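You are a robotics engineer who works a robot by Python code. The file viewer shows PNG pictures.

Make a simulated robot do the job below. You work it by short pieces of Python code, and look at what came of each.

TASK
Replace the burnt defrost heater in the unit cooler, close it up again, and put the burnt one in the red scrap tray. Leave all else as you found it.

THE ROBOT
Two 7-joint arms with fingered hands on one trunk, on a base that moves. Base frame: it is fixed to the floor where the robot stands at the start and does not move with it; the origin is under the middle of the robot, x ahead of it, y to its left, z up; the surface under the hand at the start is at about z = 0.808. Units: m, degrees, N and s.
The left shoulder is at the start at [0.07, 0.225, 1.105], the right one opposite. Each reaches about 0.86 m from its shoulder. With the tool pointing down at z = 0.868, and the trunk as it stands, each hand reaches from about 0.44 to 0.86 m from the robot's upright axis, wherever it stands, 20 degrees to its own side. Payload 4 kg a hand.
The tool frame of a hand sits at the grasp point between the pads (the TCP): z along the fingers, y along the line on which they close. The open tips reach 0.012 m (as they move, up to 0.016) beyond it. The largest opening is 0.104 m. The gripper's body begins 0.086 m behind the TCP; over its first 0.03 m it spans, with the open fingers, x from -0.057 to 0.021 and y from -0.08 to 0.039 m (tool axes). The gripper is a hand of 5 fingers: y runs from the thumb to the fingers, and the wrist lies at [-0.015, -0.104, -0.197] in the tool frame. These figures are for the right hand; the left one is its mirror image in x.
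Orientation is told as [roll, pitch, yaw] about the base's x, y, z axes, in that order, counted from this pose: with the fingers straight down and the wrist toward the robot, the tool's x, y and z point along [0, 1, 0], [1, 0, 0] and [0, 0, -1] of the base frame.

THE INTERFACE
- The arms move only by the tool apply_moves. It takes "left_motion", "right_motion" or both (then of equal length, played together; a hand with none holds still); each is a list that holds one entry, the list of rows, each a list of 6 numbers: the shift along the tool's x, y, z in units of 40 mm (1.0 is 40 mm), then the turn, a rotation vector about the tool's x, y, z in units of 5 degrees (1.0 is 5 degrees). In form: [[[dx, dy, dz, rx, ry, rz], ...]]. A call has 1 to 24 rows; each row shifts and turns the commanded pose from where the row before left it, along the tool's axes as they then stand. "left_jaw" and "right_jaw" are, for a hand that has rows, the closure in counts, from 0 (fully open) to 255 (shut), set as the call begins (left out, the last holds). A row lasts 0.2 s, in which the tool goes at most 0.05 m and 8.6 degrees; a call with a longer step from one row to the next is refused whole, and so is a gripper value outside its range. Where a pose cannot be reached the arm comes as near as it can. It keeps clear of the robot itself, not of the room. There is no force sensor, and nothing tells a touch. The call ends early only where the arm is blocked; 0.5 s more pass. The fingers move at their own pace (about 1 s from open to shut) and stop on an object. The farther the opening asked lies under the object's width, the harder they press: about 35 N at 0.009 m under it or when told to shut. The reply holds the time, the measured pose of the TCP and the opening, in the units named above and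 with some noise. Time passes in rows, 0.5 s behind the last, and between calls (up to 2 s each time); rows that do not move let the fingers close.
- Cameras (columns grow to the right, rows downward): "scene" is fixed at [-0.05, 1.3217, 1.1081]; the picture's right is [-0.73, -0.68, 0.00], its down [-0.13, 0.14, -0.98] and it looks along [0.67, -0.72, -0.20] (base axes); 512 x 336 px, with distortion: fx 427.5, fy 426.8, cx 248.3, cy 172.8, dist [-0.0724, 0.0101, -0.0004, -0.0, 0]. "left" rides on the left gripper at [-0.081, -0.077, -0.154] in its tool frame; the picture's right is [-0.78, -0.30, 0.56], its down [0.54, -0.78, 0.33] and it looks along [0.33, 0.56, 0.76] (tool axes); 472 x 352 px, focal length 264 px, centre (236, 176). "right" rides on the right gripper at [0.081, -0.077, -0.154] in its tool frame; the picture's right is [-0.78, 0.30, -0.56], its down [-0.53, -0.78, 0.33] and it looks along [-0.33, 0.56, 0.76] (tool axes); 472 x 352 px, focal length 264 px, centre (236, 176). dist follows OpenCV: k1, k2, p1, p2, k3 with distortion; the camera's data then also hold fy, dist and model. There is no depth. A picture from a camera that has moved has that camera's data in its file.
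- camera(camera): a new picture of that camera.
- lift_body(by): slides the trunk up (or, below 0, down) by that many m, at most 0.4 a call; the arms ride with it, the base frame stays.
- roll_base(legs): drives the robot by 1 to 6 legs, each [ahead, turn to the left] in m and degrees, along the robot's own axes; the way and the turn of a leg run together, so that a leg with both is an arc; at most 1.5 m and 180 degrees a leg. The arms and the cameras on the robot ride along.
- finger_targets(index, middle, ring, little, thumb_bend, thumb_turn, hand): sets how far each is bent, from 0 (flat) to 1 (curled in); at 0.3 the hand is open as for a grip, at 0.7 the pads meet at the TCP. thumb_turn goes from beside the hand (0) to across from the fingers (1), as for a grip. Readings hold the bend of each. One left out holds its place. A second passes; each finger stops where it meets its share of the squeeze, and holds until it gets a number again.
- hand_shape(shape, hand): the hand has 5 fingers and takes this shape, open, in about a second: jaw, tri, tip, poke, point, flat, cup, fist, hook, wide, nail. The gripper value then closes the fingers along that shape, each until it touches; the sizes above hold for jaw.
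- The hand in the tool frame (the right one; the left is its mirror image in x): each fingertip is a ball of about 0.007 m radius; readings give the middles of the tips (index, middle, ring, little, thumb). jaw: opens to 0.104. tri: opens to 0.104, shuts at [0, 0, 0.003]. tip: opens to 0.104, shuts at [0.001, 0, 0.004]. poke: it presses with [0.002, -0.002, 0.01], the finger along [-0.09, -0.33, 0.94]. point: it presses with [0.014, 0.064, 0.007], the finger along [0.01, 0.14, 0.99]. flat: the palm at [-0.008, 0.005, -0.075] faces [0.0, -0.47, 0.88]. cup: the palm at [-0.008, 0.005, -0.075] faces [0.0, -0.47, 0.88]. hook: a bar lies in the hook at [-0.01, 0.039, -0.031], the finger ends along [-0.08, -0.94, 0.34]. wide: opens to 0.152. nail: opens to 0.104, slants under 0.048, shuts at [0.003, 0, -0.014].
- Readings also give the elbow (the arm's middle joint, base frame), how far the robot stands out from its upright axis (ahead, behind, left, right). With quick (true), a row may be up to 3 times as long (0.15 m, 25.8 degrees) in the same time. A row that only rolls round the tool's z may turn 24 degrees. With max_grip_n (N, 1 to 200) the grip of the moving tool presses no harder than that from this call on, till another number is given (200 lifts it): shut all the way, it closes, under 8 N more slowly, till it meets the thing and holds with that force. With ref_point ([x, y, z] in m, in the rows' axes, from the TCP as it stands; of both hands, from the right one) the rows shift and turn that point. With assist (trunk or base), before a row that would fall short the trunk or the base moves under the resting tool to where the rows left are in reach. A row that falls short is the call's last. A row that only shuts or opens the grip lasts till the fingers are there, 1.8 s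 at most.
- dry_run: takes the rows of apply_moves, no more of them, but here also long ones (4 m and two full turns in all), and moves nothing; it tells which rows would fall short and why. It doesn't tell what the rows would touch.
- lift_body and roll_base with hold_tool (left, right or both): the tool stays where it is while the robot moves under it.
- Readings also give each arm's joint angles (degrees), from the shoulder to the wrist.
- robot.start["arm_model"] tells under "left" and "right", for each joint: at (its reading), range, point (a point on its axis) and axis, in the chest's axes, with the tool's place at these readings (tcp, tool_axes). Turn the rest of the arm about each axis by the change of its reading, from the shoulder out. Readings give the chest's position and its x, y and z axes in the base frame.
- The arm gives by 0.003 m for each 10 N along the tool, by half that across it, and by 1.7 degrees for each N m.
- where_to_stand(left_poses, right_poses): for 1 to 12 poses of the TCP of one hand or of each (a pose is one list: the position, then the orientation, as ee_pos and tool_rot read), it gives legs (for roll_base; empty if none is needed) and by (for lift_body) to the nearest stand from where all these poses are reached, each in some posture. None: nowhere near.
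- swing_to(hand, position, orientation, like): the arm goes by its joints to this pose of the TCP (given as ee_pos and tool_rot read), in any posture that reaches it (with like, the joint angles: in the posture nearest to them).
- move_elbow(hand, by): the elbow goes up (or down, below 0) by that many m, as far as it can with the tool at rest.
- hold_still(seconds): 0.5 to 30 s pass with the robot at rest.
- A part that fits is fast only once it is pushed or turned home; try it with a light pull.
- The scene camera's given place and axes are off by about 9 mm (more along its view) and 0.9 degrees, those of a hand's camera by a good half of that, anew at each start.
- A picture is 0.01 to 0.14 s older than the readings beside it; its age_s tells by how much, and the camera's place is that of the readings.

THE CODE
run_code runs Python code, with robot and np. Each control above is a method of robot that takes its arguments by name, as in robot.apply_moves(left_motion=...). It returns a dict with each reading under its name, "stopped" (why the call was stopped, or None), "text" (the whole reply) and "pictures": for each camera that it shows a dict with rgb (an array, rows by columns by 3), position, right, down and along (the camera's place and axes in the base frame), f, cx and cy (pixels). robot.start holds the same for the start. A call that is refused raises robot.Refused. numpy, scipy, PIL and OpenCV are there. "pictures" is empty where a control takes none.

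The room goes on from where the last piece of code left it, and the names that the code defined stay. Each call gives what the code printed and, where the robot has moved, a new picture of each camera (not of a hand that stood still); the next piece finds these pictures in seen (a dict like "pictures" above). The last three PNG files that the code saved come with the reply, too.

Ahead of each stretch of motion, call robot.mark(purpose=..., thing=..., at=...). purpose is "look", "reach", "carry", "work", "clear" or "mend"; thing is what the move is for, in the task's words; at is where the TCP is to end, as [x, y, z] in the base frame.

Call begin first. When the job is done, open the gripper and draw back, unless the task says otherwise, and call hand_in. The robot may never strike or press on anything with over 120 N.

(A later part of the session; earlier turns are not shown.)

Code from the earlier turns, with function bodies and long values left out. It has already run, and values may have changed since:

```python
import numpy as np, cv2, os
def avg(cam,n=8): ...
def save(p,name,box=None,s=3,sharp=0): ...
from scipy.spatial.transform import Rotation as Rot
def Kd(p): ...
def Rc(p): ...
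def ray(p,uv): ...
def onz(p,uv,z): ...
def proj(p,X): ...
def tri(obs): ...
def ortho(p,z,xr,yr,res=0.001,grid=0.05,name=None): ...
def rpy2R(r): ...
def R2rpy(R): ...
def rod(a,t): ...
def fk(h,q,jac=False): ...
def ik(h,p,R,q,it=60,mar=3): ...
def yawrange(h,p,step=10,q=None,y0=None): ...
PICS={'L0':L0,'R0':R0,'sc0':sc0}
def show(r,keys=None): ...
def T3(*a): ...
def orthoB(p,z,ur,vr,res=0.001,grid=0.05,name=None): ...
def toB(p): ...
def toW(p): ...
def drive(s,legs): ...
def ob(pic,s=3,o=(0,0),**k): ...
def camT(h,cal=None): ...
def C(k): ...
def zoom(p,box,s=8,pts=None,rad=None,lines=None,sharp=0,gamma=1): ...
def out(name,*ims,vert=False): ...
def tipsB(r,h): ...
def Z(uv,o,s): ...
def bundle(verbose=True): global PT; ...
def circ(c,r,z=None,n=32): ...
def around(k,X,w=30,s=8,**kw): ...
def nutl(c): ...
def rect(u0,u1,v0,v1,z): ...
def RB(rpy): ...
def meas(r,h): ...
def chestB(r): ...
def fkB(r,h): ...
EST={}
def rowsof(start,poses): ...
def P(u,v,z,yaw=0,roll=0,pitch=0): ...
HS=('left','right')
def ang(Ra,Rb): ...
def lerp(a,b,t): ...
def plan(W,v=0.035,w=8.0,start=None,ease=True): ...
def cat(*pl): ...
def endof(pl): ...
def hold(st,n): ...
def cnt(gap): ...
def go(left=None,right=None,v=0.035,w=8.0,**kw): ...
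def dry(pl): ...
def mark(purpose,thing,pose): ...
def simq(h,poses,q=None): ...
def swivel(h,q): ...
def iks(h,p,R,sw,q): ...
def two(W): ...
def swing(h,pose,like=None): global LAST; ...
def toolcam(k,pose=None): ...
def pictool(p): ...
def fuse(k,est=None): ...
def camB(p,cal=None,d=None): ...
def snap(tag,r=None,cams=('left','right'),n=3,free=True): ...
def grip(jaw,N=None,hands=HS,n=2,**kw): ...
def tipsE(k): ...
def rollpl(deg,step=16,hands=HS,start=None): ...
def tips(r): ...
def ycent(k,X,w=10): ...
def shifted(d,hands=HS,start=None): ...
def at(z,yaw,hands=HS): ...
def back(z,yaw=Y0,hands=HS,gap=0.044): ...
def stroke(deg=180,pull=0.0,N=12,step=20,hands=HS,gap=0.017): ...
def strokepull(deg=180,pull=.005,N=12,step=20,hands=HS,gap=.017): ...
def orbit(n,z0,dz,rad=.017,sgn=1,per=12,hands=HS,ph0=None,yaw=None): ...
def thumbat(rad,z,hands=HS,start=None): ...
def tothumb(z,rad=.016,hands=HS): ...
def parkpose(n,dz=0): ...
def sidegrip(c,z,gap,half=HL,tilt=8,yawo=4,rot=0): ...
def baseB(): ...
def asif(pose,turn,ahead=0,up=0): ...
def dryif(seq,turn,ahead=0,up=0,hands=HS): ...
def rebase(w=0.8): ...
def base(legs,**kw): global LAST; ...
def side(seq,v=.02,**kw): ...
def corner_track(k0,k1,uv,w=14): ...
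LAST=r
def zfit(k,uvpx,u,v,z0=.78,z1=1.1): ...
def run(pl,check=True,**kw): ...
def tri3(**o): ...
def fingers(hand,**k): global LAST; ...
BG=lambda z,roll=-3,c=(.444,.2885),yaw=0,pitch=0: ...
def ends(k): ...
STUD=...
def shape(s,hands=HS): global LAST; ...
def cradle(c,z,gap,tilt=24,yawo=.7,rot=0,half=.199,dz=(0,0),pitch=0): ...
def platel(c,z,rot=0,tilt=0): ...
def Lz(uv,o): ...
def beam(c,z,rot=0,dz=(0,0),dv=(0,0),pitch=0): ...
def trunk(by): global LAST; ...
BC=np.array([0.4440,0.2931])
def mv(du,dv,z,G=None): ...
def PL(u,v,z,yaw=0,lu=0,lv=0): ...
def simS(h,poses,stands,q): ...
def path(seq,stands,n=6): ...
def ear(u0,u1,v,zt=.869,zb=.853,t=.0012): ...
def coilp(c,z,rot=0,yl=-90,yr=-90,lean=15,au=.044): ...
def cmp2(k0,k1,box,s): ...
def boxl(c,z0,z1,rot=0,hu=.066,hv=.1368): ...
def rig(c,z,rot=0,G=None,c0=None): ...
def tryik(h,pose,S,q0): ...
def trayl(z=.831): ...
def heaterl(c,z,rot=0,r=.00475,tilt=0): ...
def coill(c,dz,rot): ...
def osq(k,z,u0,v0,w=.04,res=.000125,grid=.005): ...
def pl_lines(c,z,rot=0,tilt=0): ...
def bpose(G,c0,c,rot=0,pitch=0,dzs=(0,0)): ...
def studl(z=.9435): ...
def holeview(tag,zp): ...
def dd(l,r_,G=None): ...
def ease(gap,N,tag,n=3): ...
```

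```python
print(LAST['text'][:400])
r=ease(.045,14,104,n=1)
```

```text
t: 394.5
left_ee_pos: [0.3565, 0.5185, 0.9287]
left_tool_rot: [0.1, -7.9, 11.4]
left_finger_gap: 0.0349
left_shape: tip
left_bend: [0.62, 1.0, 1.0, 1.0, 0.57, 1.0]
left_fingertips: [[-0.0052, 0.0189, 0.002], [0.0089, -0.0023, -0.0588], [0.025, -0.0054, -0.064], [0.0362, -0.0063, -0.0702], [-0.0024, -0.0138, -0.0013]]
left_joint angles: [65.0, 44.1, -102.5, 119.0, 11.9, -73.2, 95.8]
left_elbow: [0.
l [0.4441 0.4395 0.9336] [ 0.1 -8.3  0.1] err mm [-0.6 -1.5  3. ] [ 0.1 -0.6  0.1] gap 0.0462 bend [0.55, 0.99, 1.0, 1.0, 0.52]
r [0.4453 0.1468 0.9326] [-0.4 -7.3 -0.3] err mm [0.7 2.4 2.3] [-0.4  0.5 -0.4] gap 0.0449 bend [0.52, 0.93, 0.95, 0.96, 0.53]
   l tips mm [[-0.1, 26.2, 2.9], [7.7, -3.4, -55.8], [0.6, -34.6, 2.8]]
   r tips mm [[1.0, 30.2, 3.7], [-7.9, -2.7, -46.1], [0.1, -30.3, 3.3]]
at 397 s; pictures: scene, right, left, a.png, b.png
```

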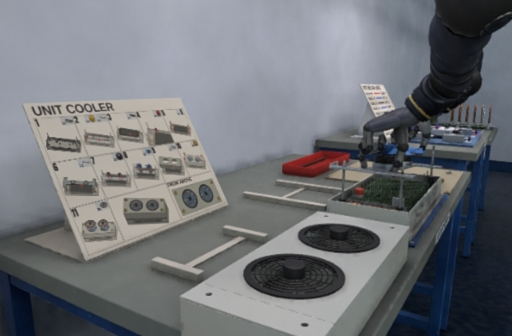

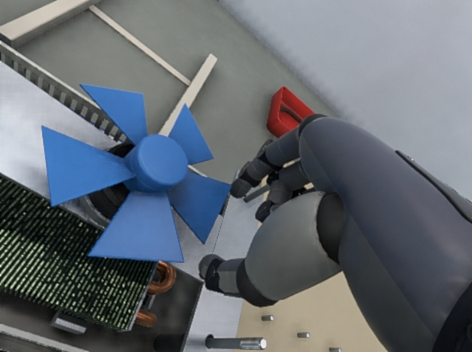

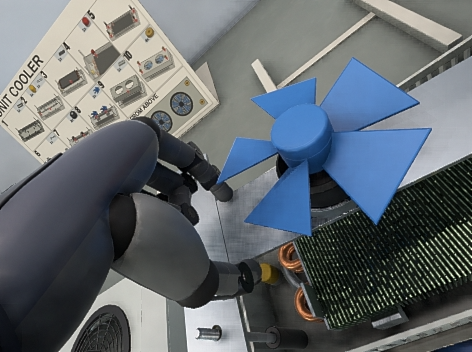

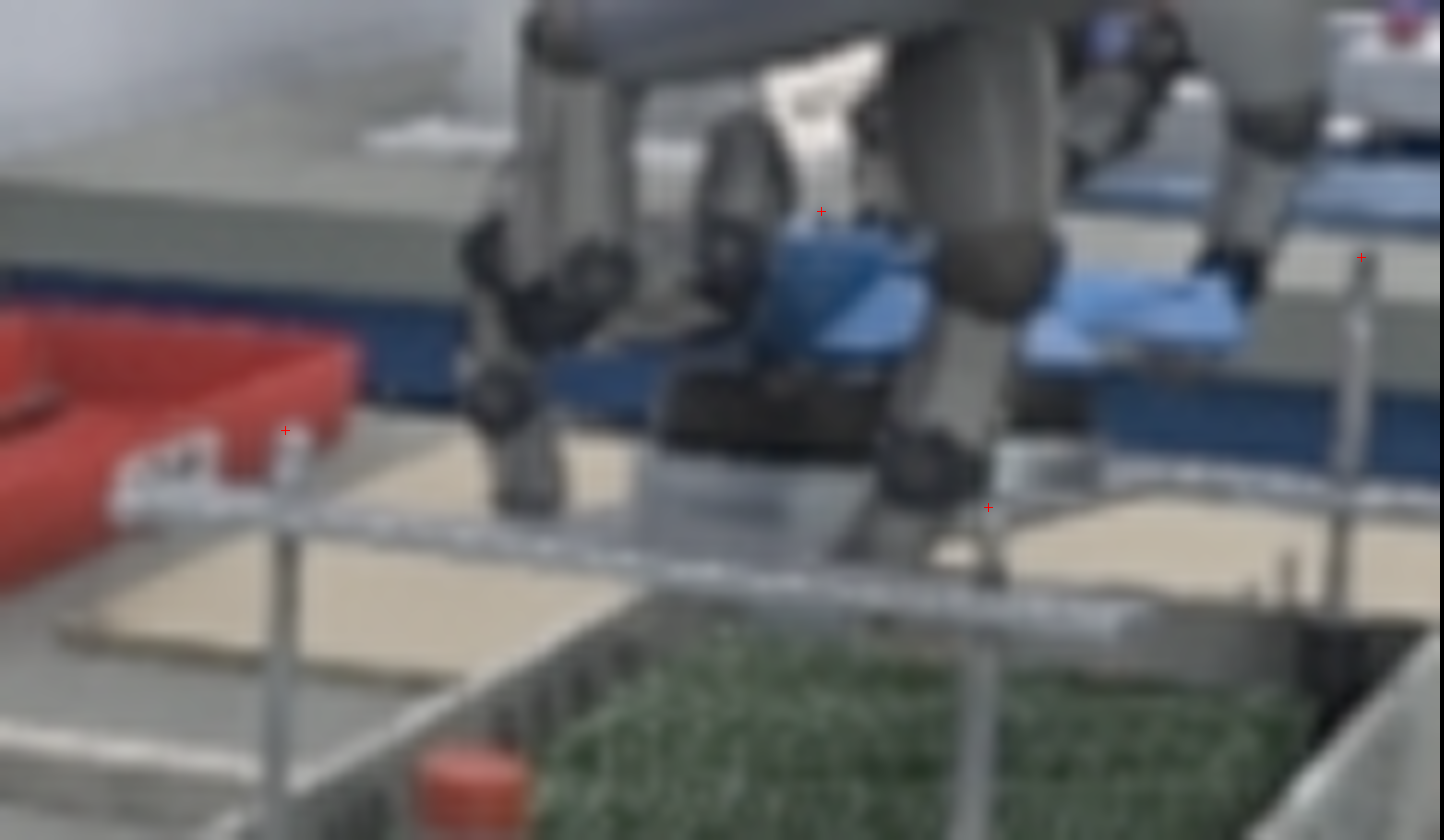

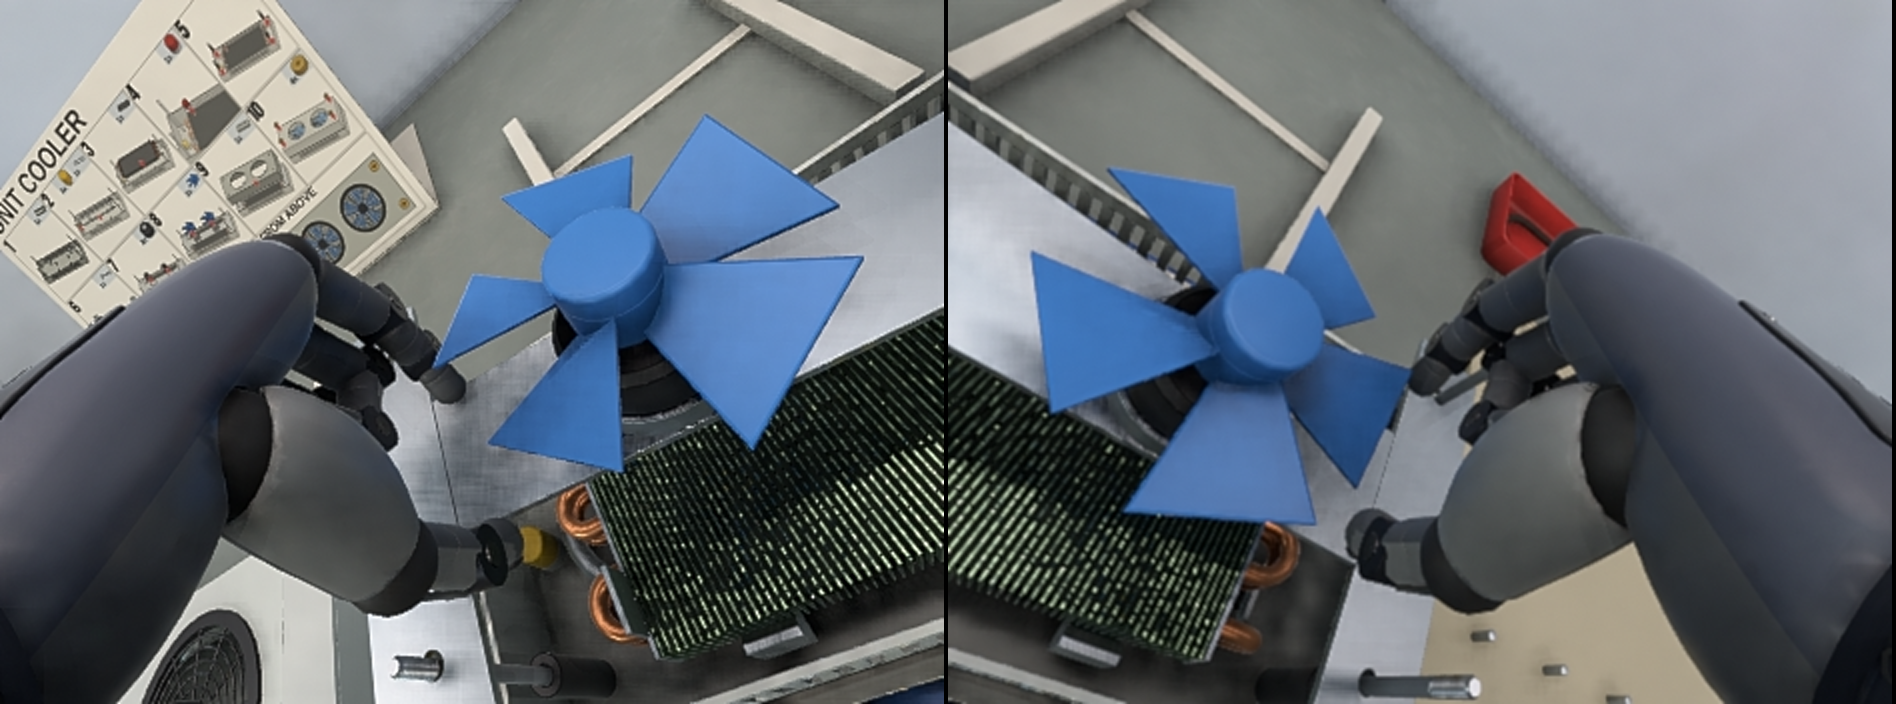

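```python
def pl3(c,zl,zr):
    t=np.degrees(np.arcsin((zl-zr)/.3562)); M=Rot.from_euler('x',t,degrees=True).as_matrix()
    return [np.array(l)@M.T+np.r_[c,(zl+zr)/2] for l in pl_lines([0,0],0)]
snap(105,cams=('left','right','scene'),free=False)
SC2=np.array([.4435,.2929]); L=pl3(SC2,.929,.891)
out('a.png',*[zoom(C(k),(120,130,340,352) if k[0]=='L' else (132,130,352,352),4,lines=L,gamma=.7) for k in ('L105','R105')])
out('b.png',zoom(C('sc105'),(320,125,460,195),12,gamma=.7,lines=L))
rebase(.8); print(EST)
for lv in (0,-4): dry(plan({'right':[PL(.4437,.1445,.9326,0,0,lv)]},v=.004))
```

```text
{'left': (array([0.4443, 0.4398, 0.933 ]), array([[-0.0015,  0.9898,  0.1423],
       [ 1.    ,  0.0013,  0.0016],
       [ 0.0014,  0.1423, -0.9898]])), 'right': (array([0.4452, 0.1464, 0.9321]), array([[ 0.0048,  0.9917,  0.1286],
       [ 1.    , -0.0041, -0.0059],
       [-0.0054,  0.1286, -0.9917]]))}
every row is in reach
every row is in reach
at 397 s; pictures: scene, a.png, b.png
```

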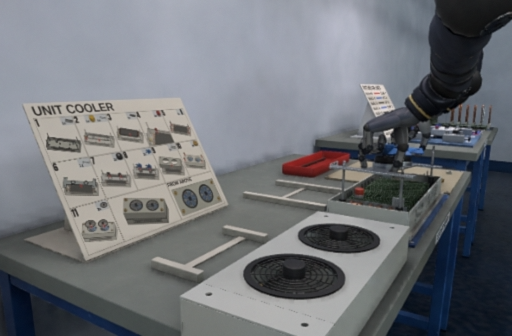

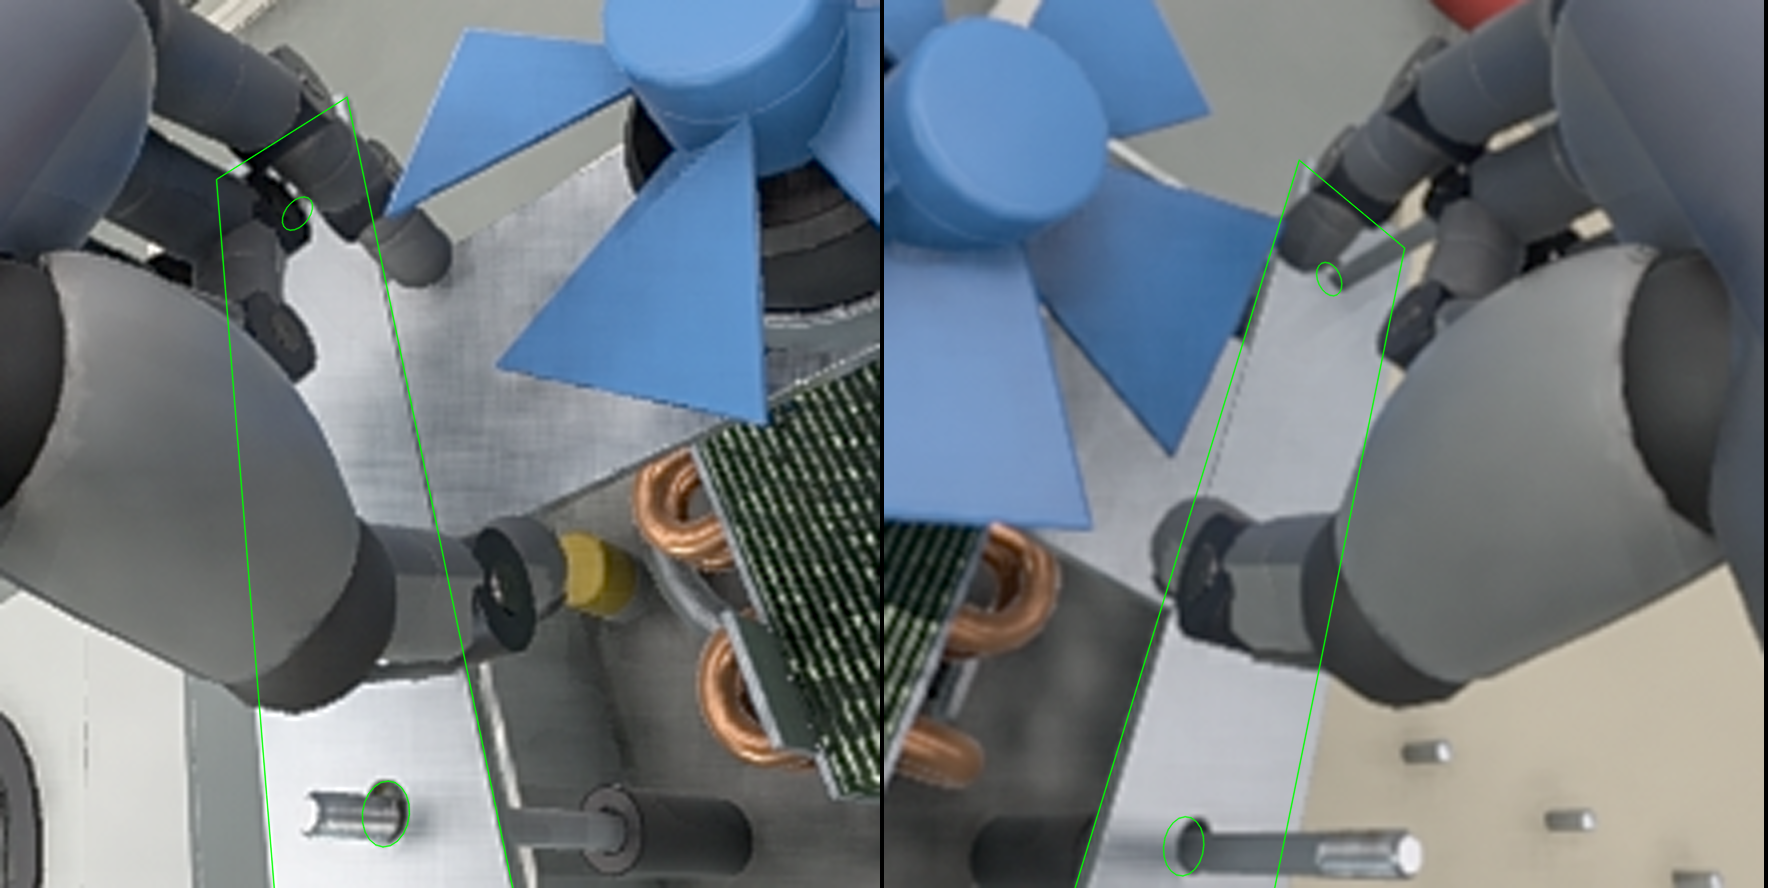

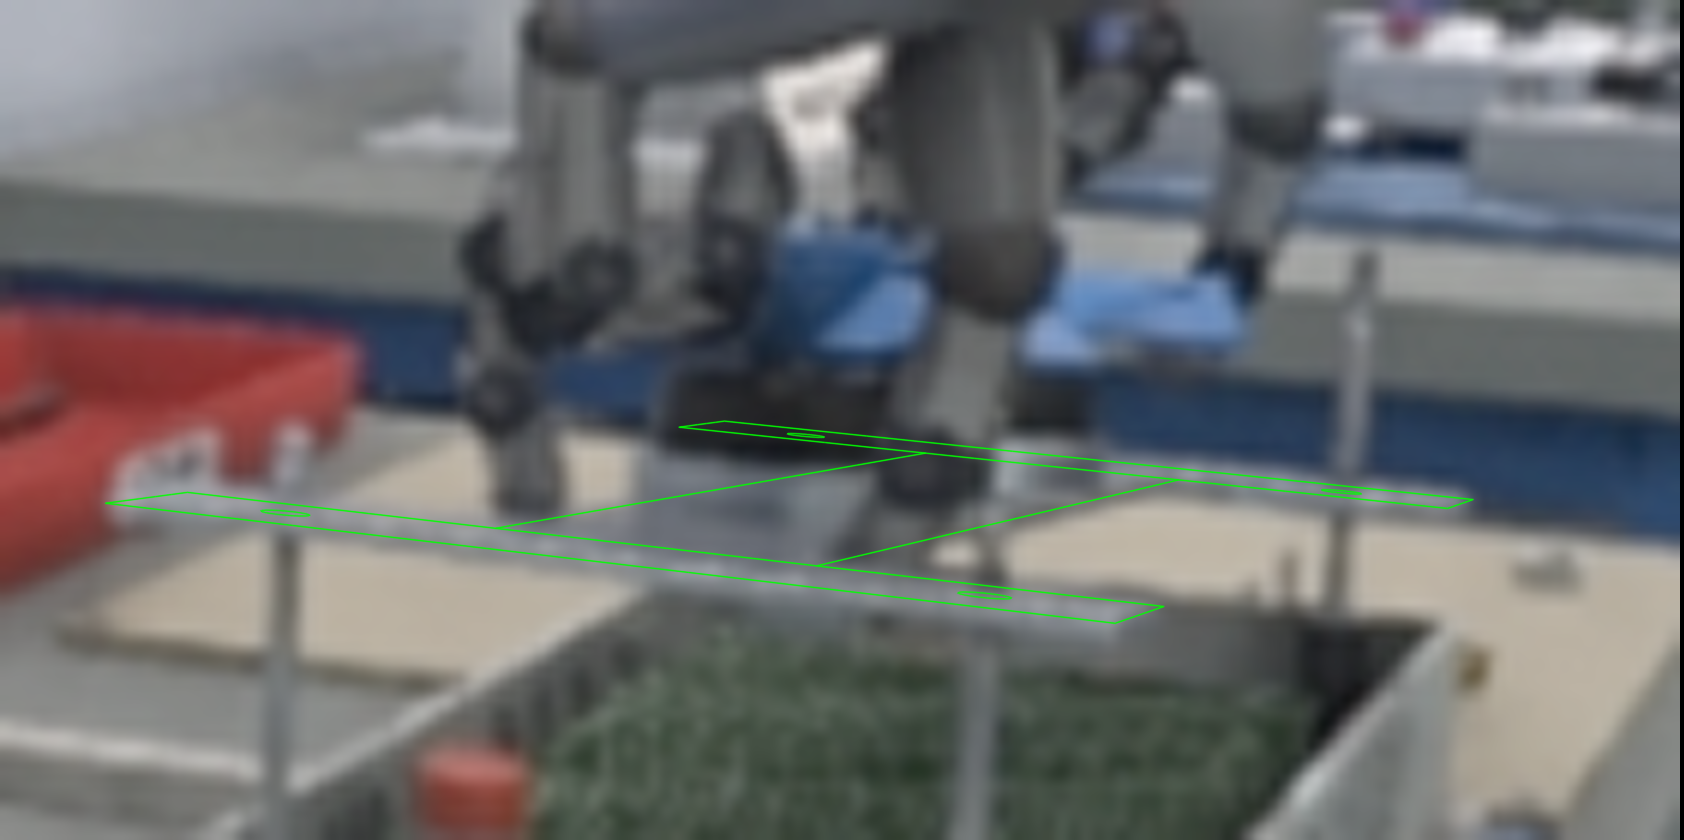

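```python
mark('mend','fan bridge',np.array([.4437,.144,.894]))
r=go(right=PL(.4437,.1440,.9326,0,0,-4),v=.004,w=3.,jaw={'right':cnt(.074)}); tips(r)
r=robot.lift_body(by=-.0386,hold_tool='left'); LAST=r
EST['right']=(EST['right'][0]-[0,0,.0386],EST['right'][1]); rebase(.6); show(r); print(EST)
snap(106,cams=('left','right','scene'),free=False)
out('a.png',*[zoom(C(k),(120,130,340,352) if k[0]=='L' else (132,130,352,352),4,lines=L,gamma=.7,pts=tipsE(k)[[0,4]]) for k in ('L106','R106')])
print(tipsE('R106')[[0,4]])
```

```text
r [0.4448 0.1445 0.9315] [ 3.9 -0.1 -0.2] err mm [ 1.1  0.5 -1.1] [-0.1 -0.1 -0.2] gap 0.0762 bend [0.41, 0.93, 0.95, 0.96, 0.4]
   l tips mm [[-0.1, 26.2, 2.9], [8.6, -2.9, -54.0], [1.4, -34.0, 3.4]]
   r tips mm [[-0.5, 43.3, 4.1], [-7.9, -2.7, -46.1], [0.2, -45.5, 3.0]]
stopped: None t 399.9
left [0.3527 0.5157 0.9339] [0.0, -8.1, 11.0] gap 0.0459 bend [0.55, 0.99, 1.0, 1.0, 0.51, 1.0] q [69.4, 45.8, -100.6, 124.4, 17.0, -76.6, 93.7]
right [0.4102 0.2247 0.8929] [3.9, -0.1, 10.7] gap 0.0762 bend [0.41, 0.93, 0.95, 0.96, 0.4, 1.0] q [99.8, 35.6, -141.4, 117.9, -156.5, 51.4, -59.1]
base [-0.0978, 0.2898, 10.9] chest [-0.0989, 0.2914, 1.275]
{'left': (array([0.444 , 0.4398, 0.9335]), array([[-0.0017,  0.9899,  0.1415],
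       [ 1.    ,  0.0016,  0.0008],
       [ 0.0006,  0.1415, -0.9899]])), 'right': (array([0.4448, 0.1435, 0.8932]), array([[ 0.0024,  1.    ,  0.0014],
       [ 0.9976, -0.0024,  0.0685],
       [ 0.0685,  0.0012, -0.9976]]))}
[[0.4882 0.1425 0.8892]
 [0.3994 0.1435 0.8902]]
at 400 s; pictures: scene, right, a.png
```

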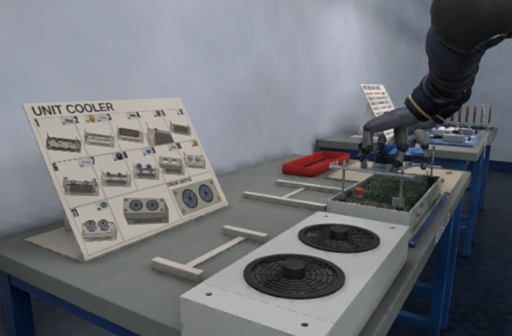

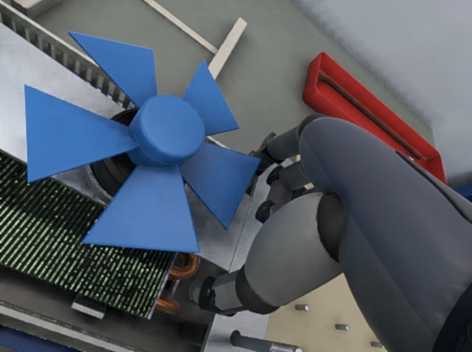

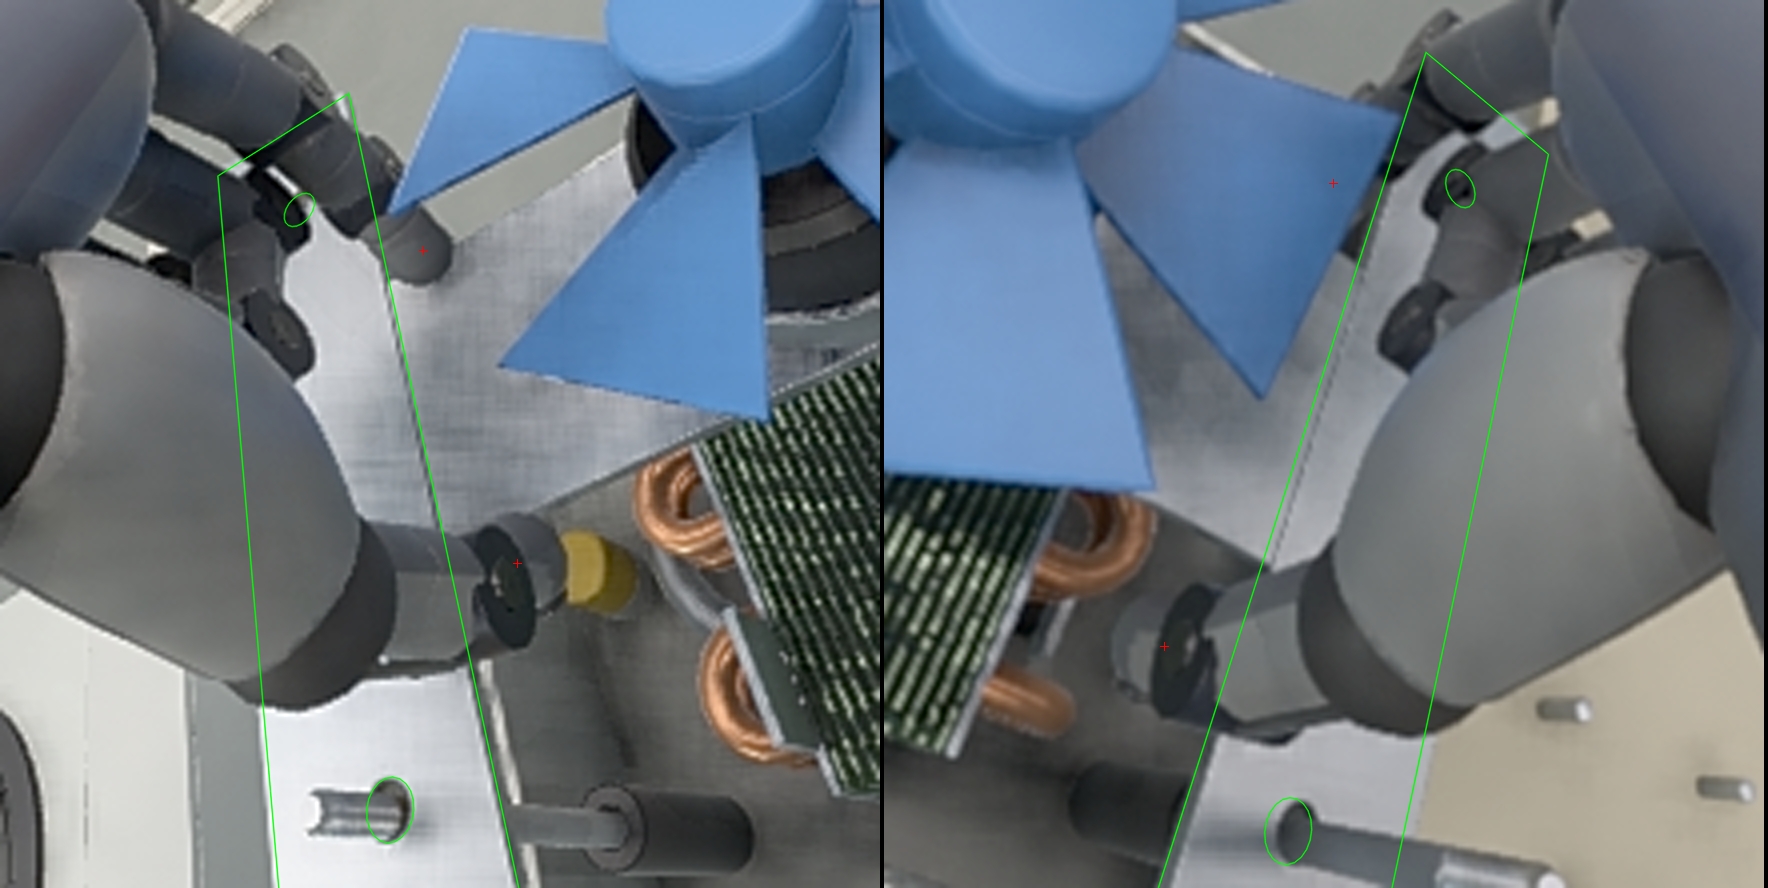

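```python
lp=PL(.4435,.4405,.922,0,0,0); e=EST['left']
pl={'left':[(e[0]+[0,0,.001],e[1]),lerp(e,(np.r_[lp[0][:2],e[0][2]+.002],lp[1]),.5),(np.r_[lp[0][:2],e[0][2]],lp[1]),(lp[0]+[0,0,.007],lp[1]),(lp[0]+[0,0,.002],lp[1]),lp]}
r=run(pl,jaw={'left':cnt(.072)}); tips(r)
snap(107,cams=('left','right','scene'))
out('a.png',*[zoom(C(k),(120,130,340,352) if k[0]=='L' else (132,130,352,352),4,lines=L,gamma=.7,pts=tipsE(k)[[0,4]]) for k in ('L107','R107')])
out('b.png',zoom(C('sc107'),(320,125,460,195),12,gamma=.7,lines=L))
print(tipsE('L107')[[0,4]])
```

```text
l [0.4446 0.4416 0.919 ] [-0.1  0.2  0.1] err mm [ 1.1  1.1 -3. ] [-0.1  0.2  0.1] gap 0.0709 bend [0.42, 0.93, 0.95, 0.96, 0.42]
   l tips mm [[0.4, 42.9, 4.0], [8.7, -4.3, -47.1], [-0.4, -43.8, 3.1]]
   r tips mm [[-0.5, 43.3, 4.1], [-7.9, -2.7, -46.1], [0.2, -45.5, 3.0]]
[[0.4869 0.4418 0.9157]
 [0.4002 0.441  0.9168]]
at 401 s; pictures: scene, left, a.png, b.png
```

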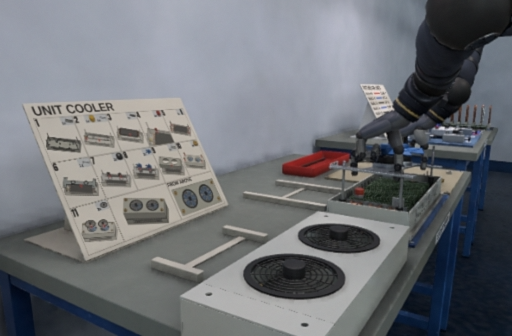

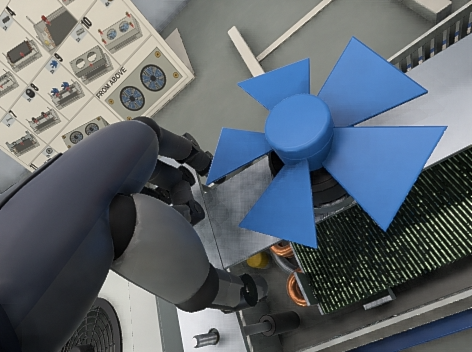

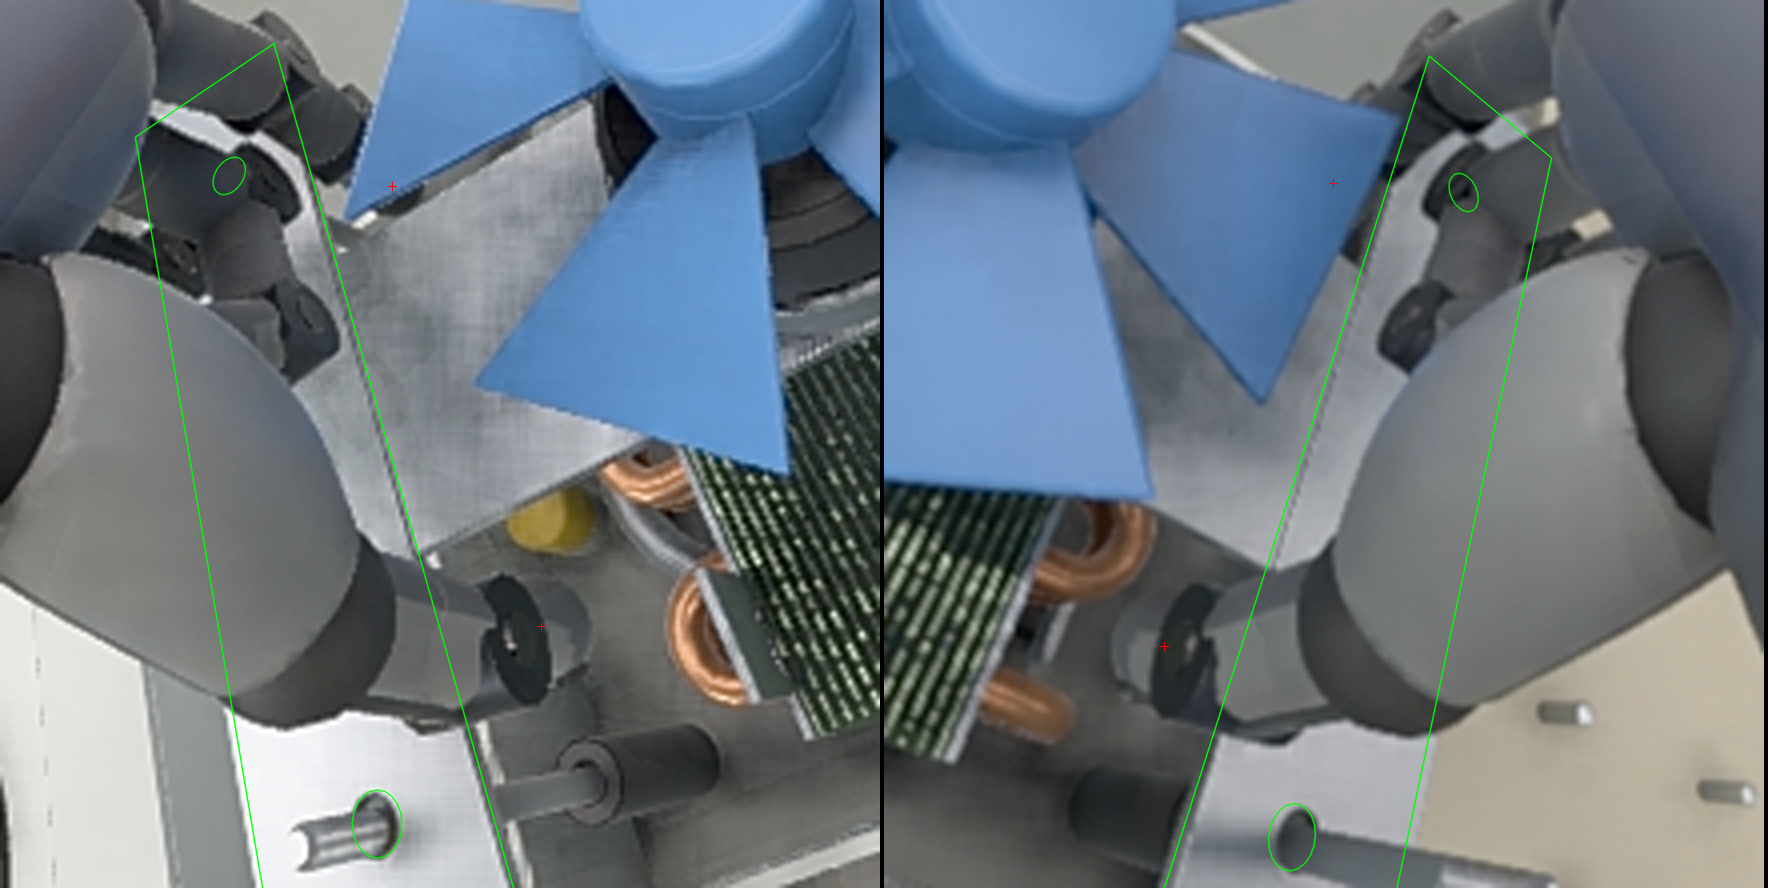

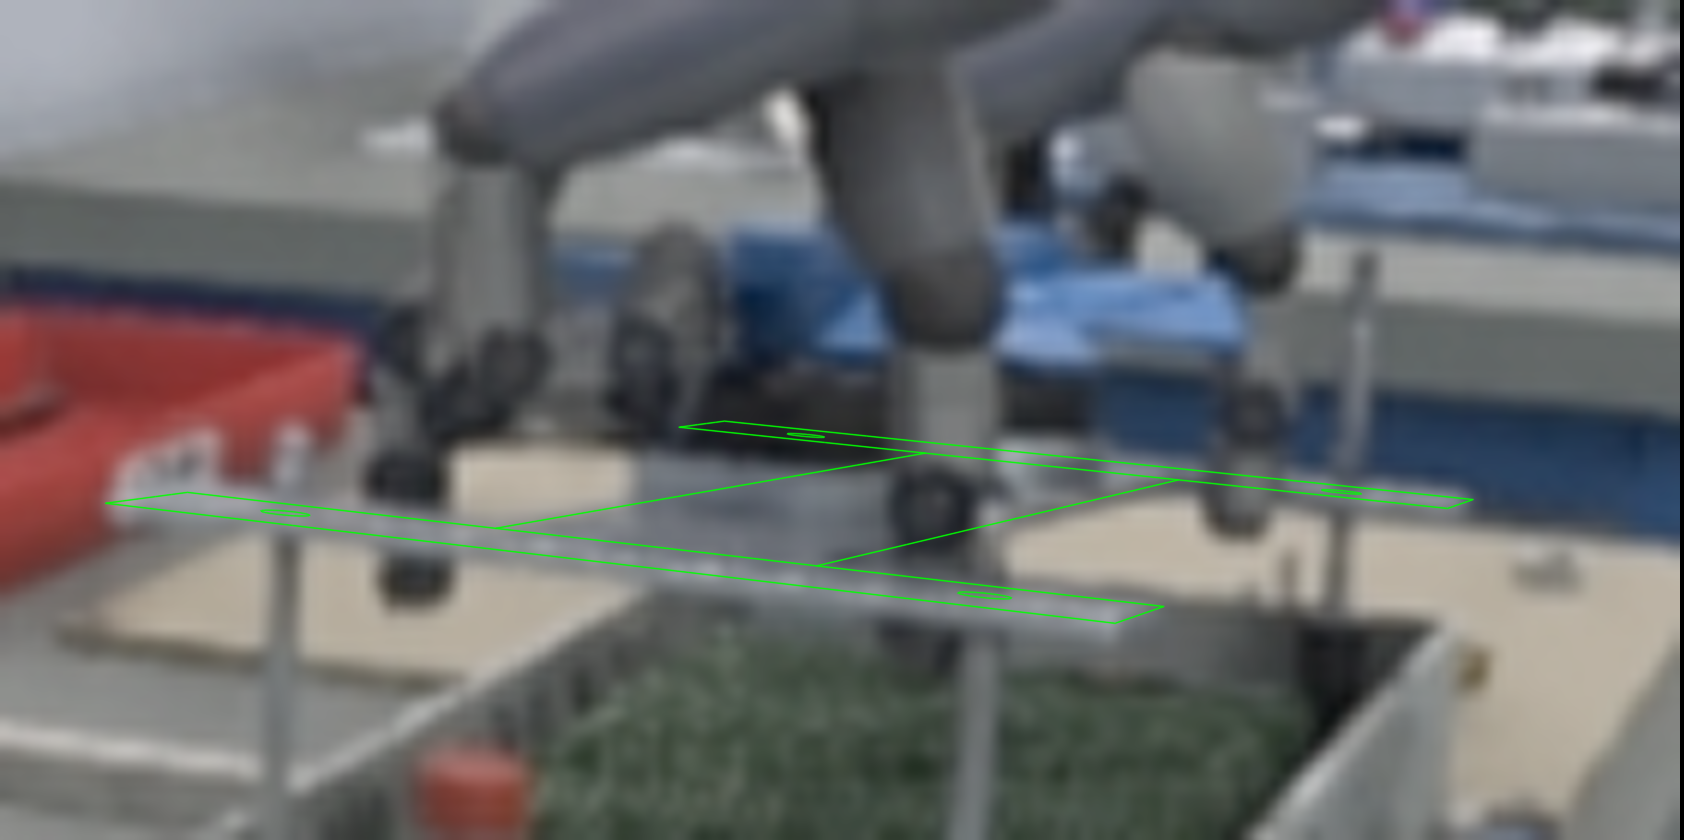

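```python
rebase(.5)
r=run(hold({h:EST[h] for h in HS},2),check=False,jaw=cnt(.0375),free=False,max_grip_n=25); tips(r)
snap(108,cams=('left','right','scene'),free=False)
out('a.png',*[zoom(C(k),(120,130,340,352) if k[0]=='L' else (132,130,352,352),4,lines=L,gamma=.7,pts=tipsE(k)[[0,4]]) for k in ('L108','R108')])
out('b.png',zoom(C('sc108'),(320,125,460,195),12,gamma=.7,lines=L))
```

```text
l [0.4431 0.442  0.914 ] [-0.1  0.7  0. ] err mm [-1.1  0.8 -6.1] [-0.   0.6 -0.1] gap 0.0388 bend [0.58, 0.98, 1.0, 1.0, 0.55]
r [0.4455 0.1441 0.8901] [ 4.1  0.4 -0.2] err mm [ 0.2  0.8 -3. ] [ 0.2  0.5 -0. ] gap 0.0423 bend [0.54, 0.98, 1.0, 1.0, 0.55]
   l tips mm [[0.6, 23.6, 2.7], [8.3, -3.5, -54.7], [0.0, -28.8, 1.8]]
   r tips mm [[0.4, 26.0, 4.1], [-8.2, -2.1, -54.9], [0.3, -31.9, 3.0]]
at 403 s; pictures: scene, right, left, a.png, b.png
```

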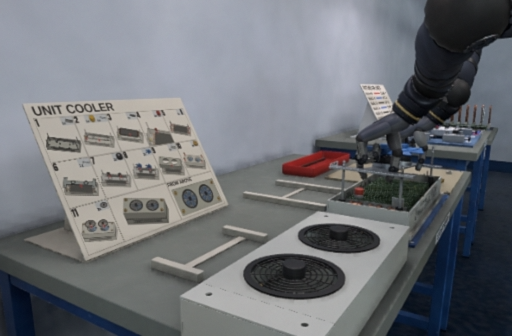

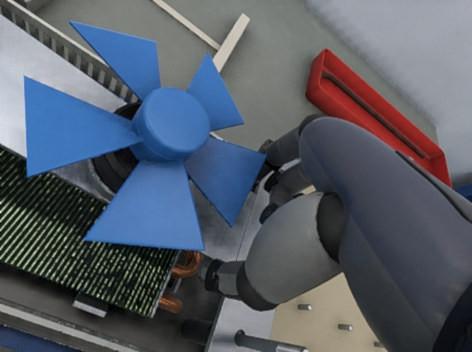

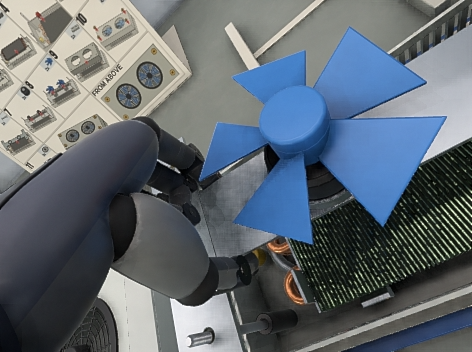

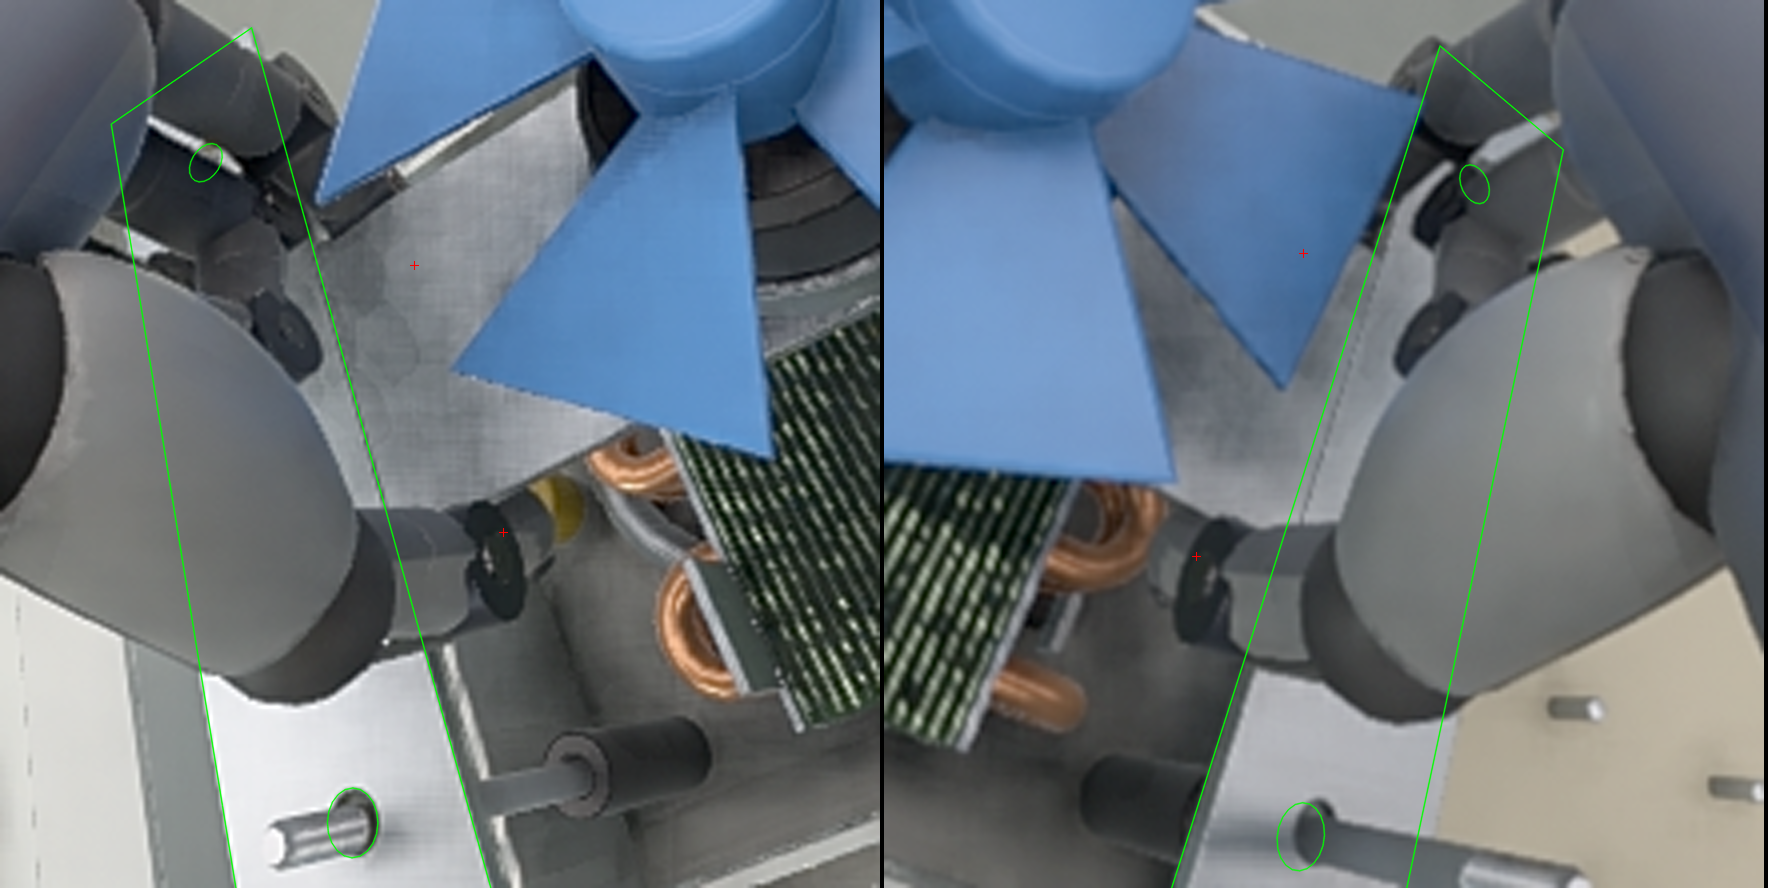

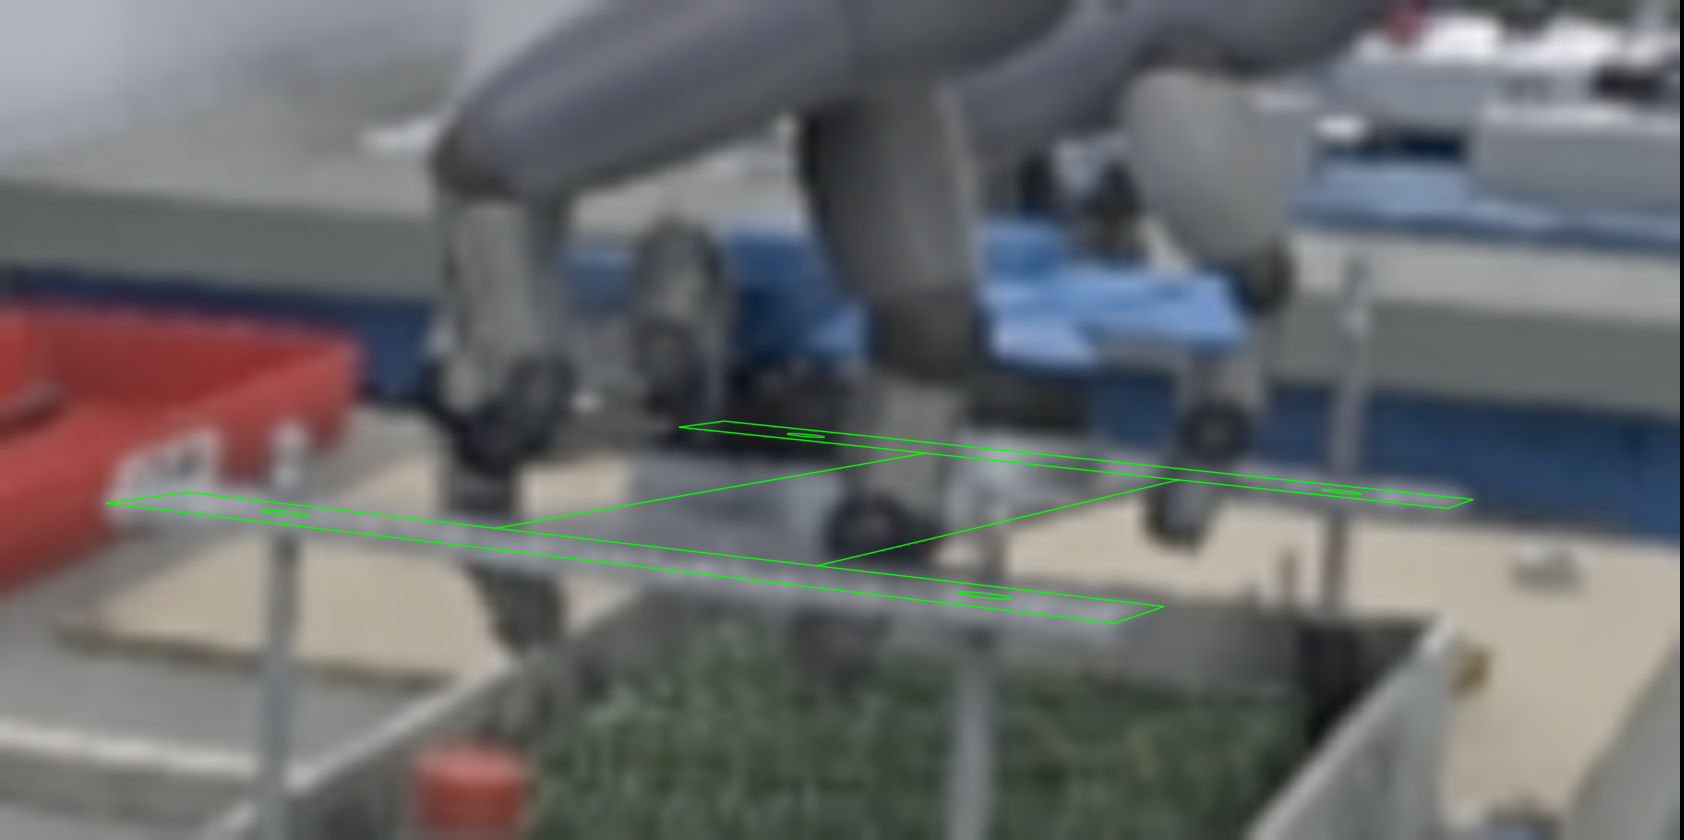

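```python
G0={h:EST[h] for h in HS}
r=side([dd([0,0,-.014],[0,0,.002])],v=.004,free=False); tips(r)
snap(109,cams=('left','right','scene'),free=False)
out('a.png',*[zoom(C(k),(120,130,340,352) if k[0]=='L' else (132,130,352,352),4,lines=L,gamma=.7,pts=tipsE(k)[[0,4]]) for k in ('L109','R109')])
out('b.png',zoom(C('sc109'),(320,125,460,195),12,gamma=.7,lines=L))
```

```text
l [0.4455 0.4419 0.9075] [-0.2  0.3  0.1] err mm [1.3 0.7 1.4] [-0.1  0.2  0. ] gap 0.038 bend [0.58, 1.0, 1.0, 1.0, 0.52]
r [0.4454 0.1438 0.8892] [ 4.   0.3 -0.5] err mm [ 0.1  0.5 -5.9] [ 0.1  0.4 -0.3] gap 0.0423 bend [0.54, 1.0, 1.0, 1.0, 0.55]
   l tips mm [[-0.1, 21.6, 3.8], [7.4, -1.9, -58.0], [-1.5, -28.6, 2.0]]
   r tips mm [[2.6, 28.1, 4.4], [-8.1, -2.8, -58.7], [0.3, -31.9, 3.0]]
at 404 s; pictures: scene, left, a.png, b.png
```

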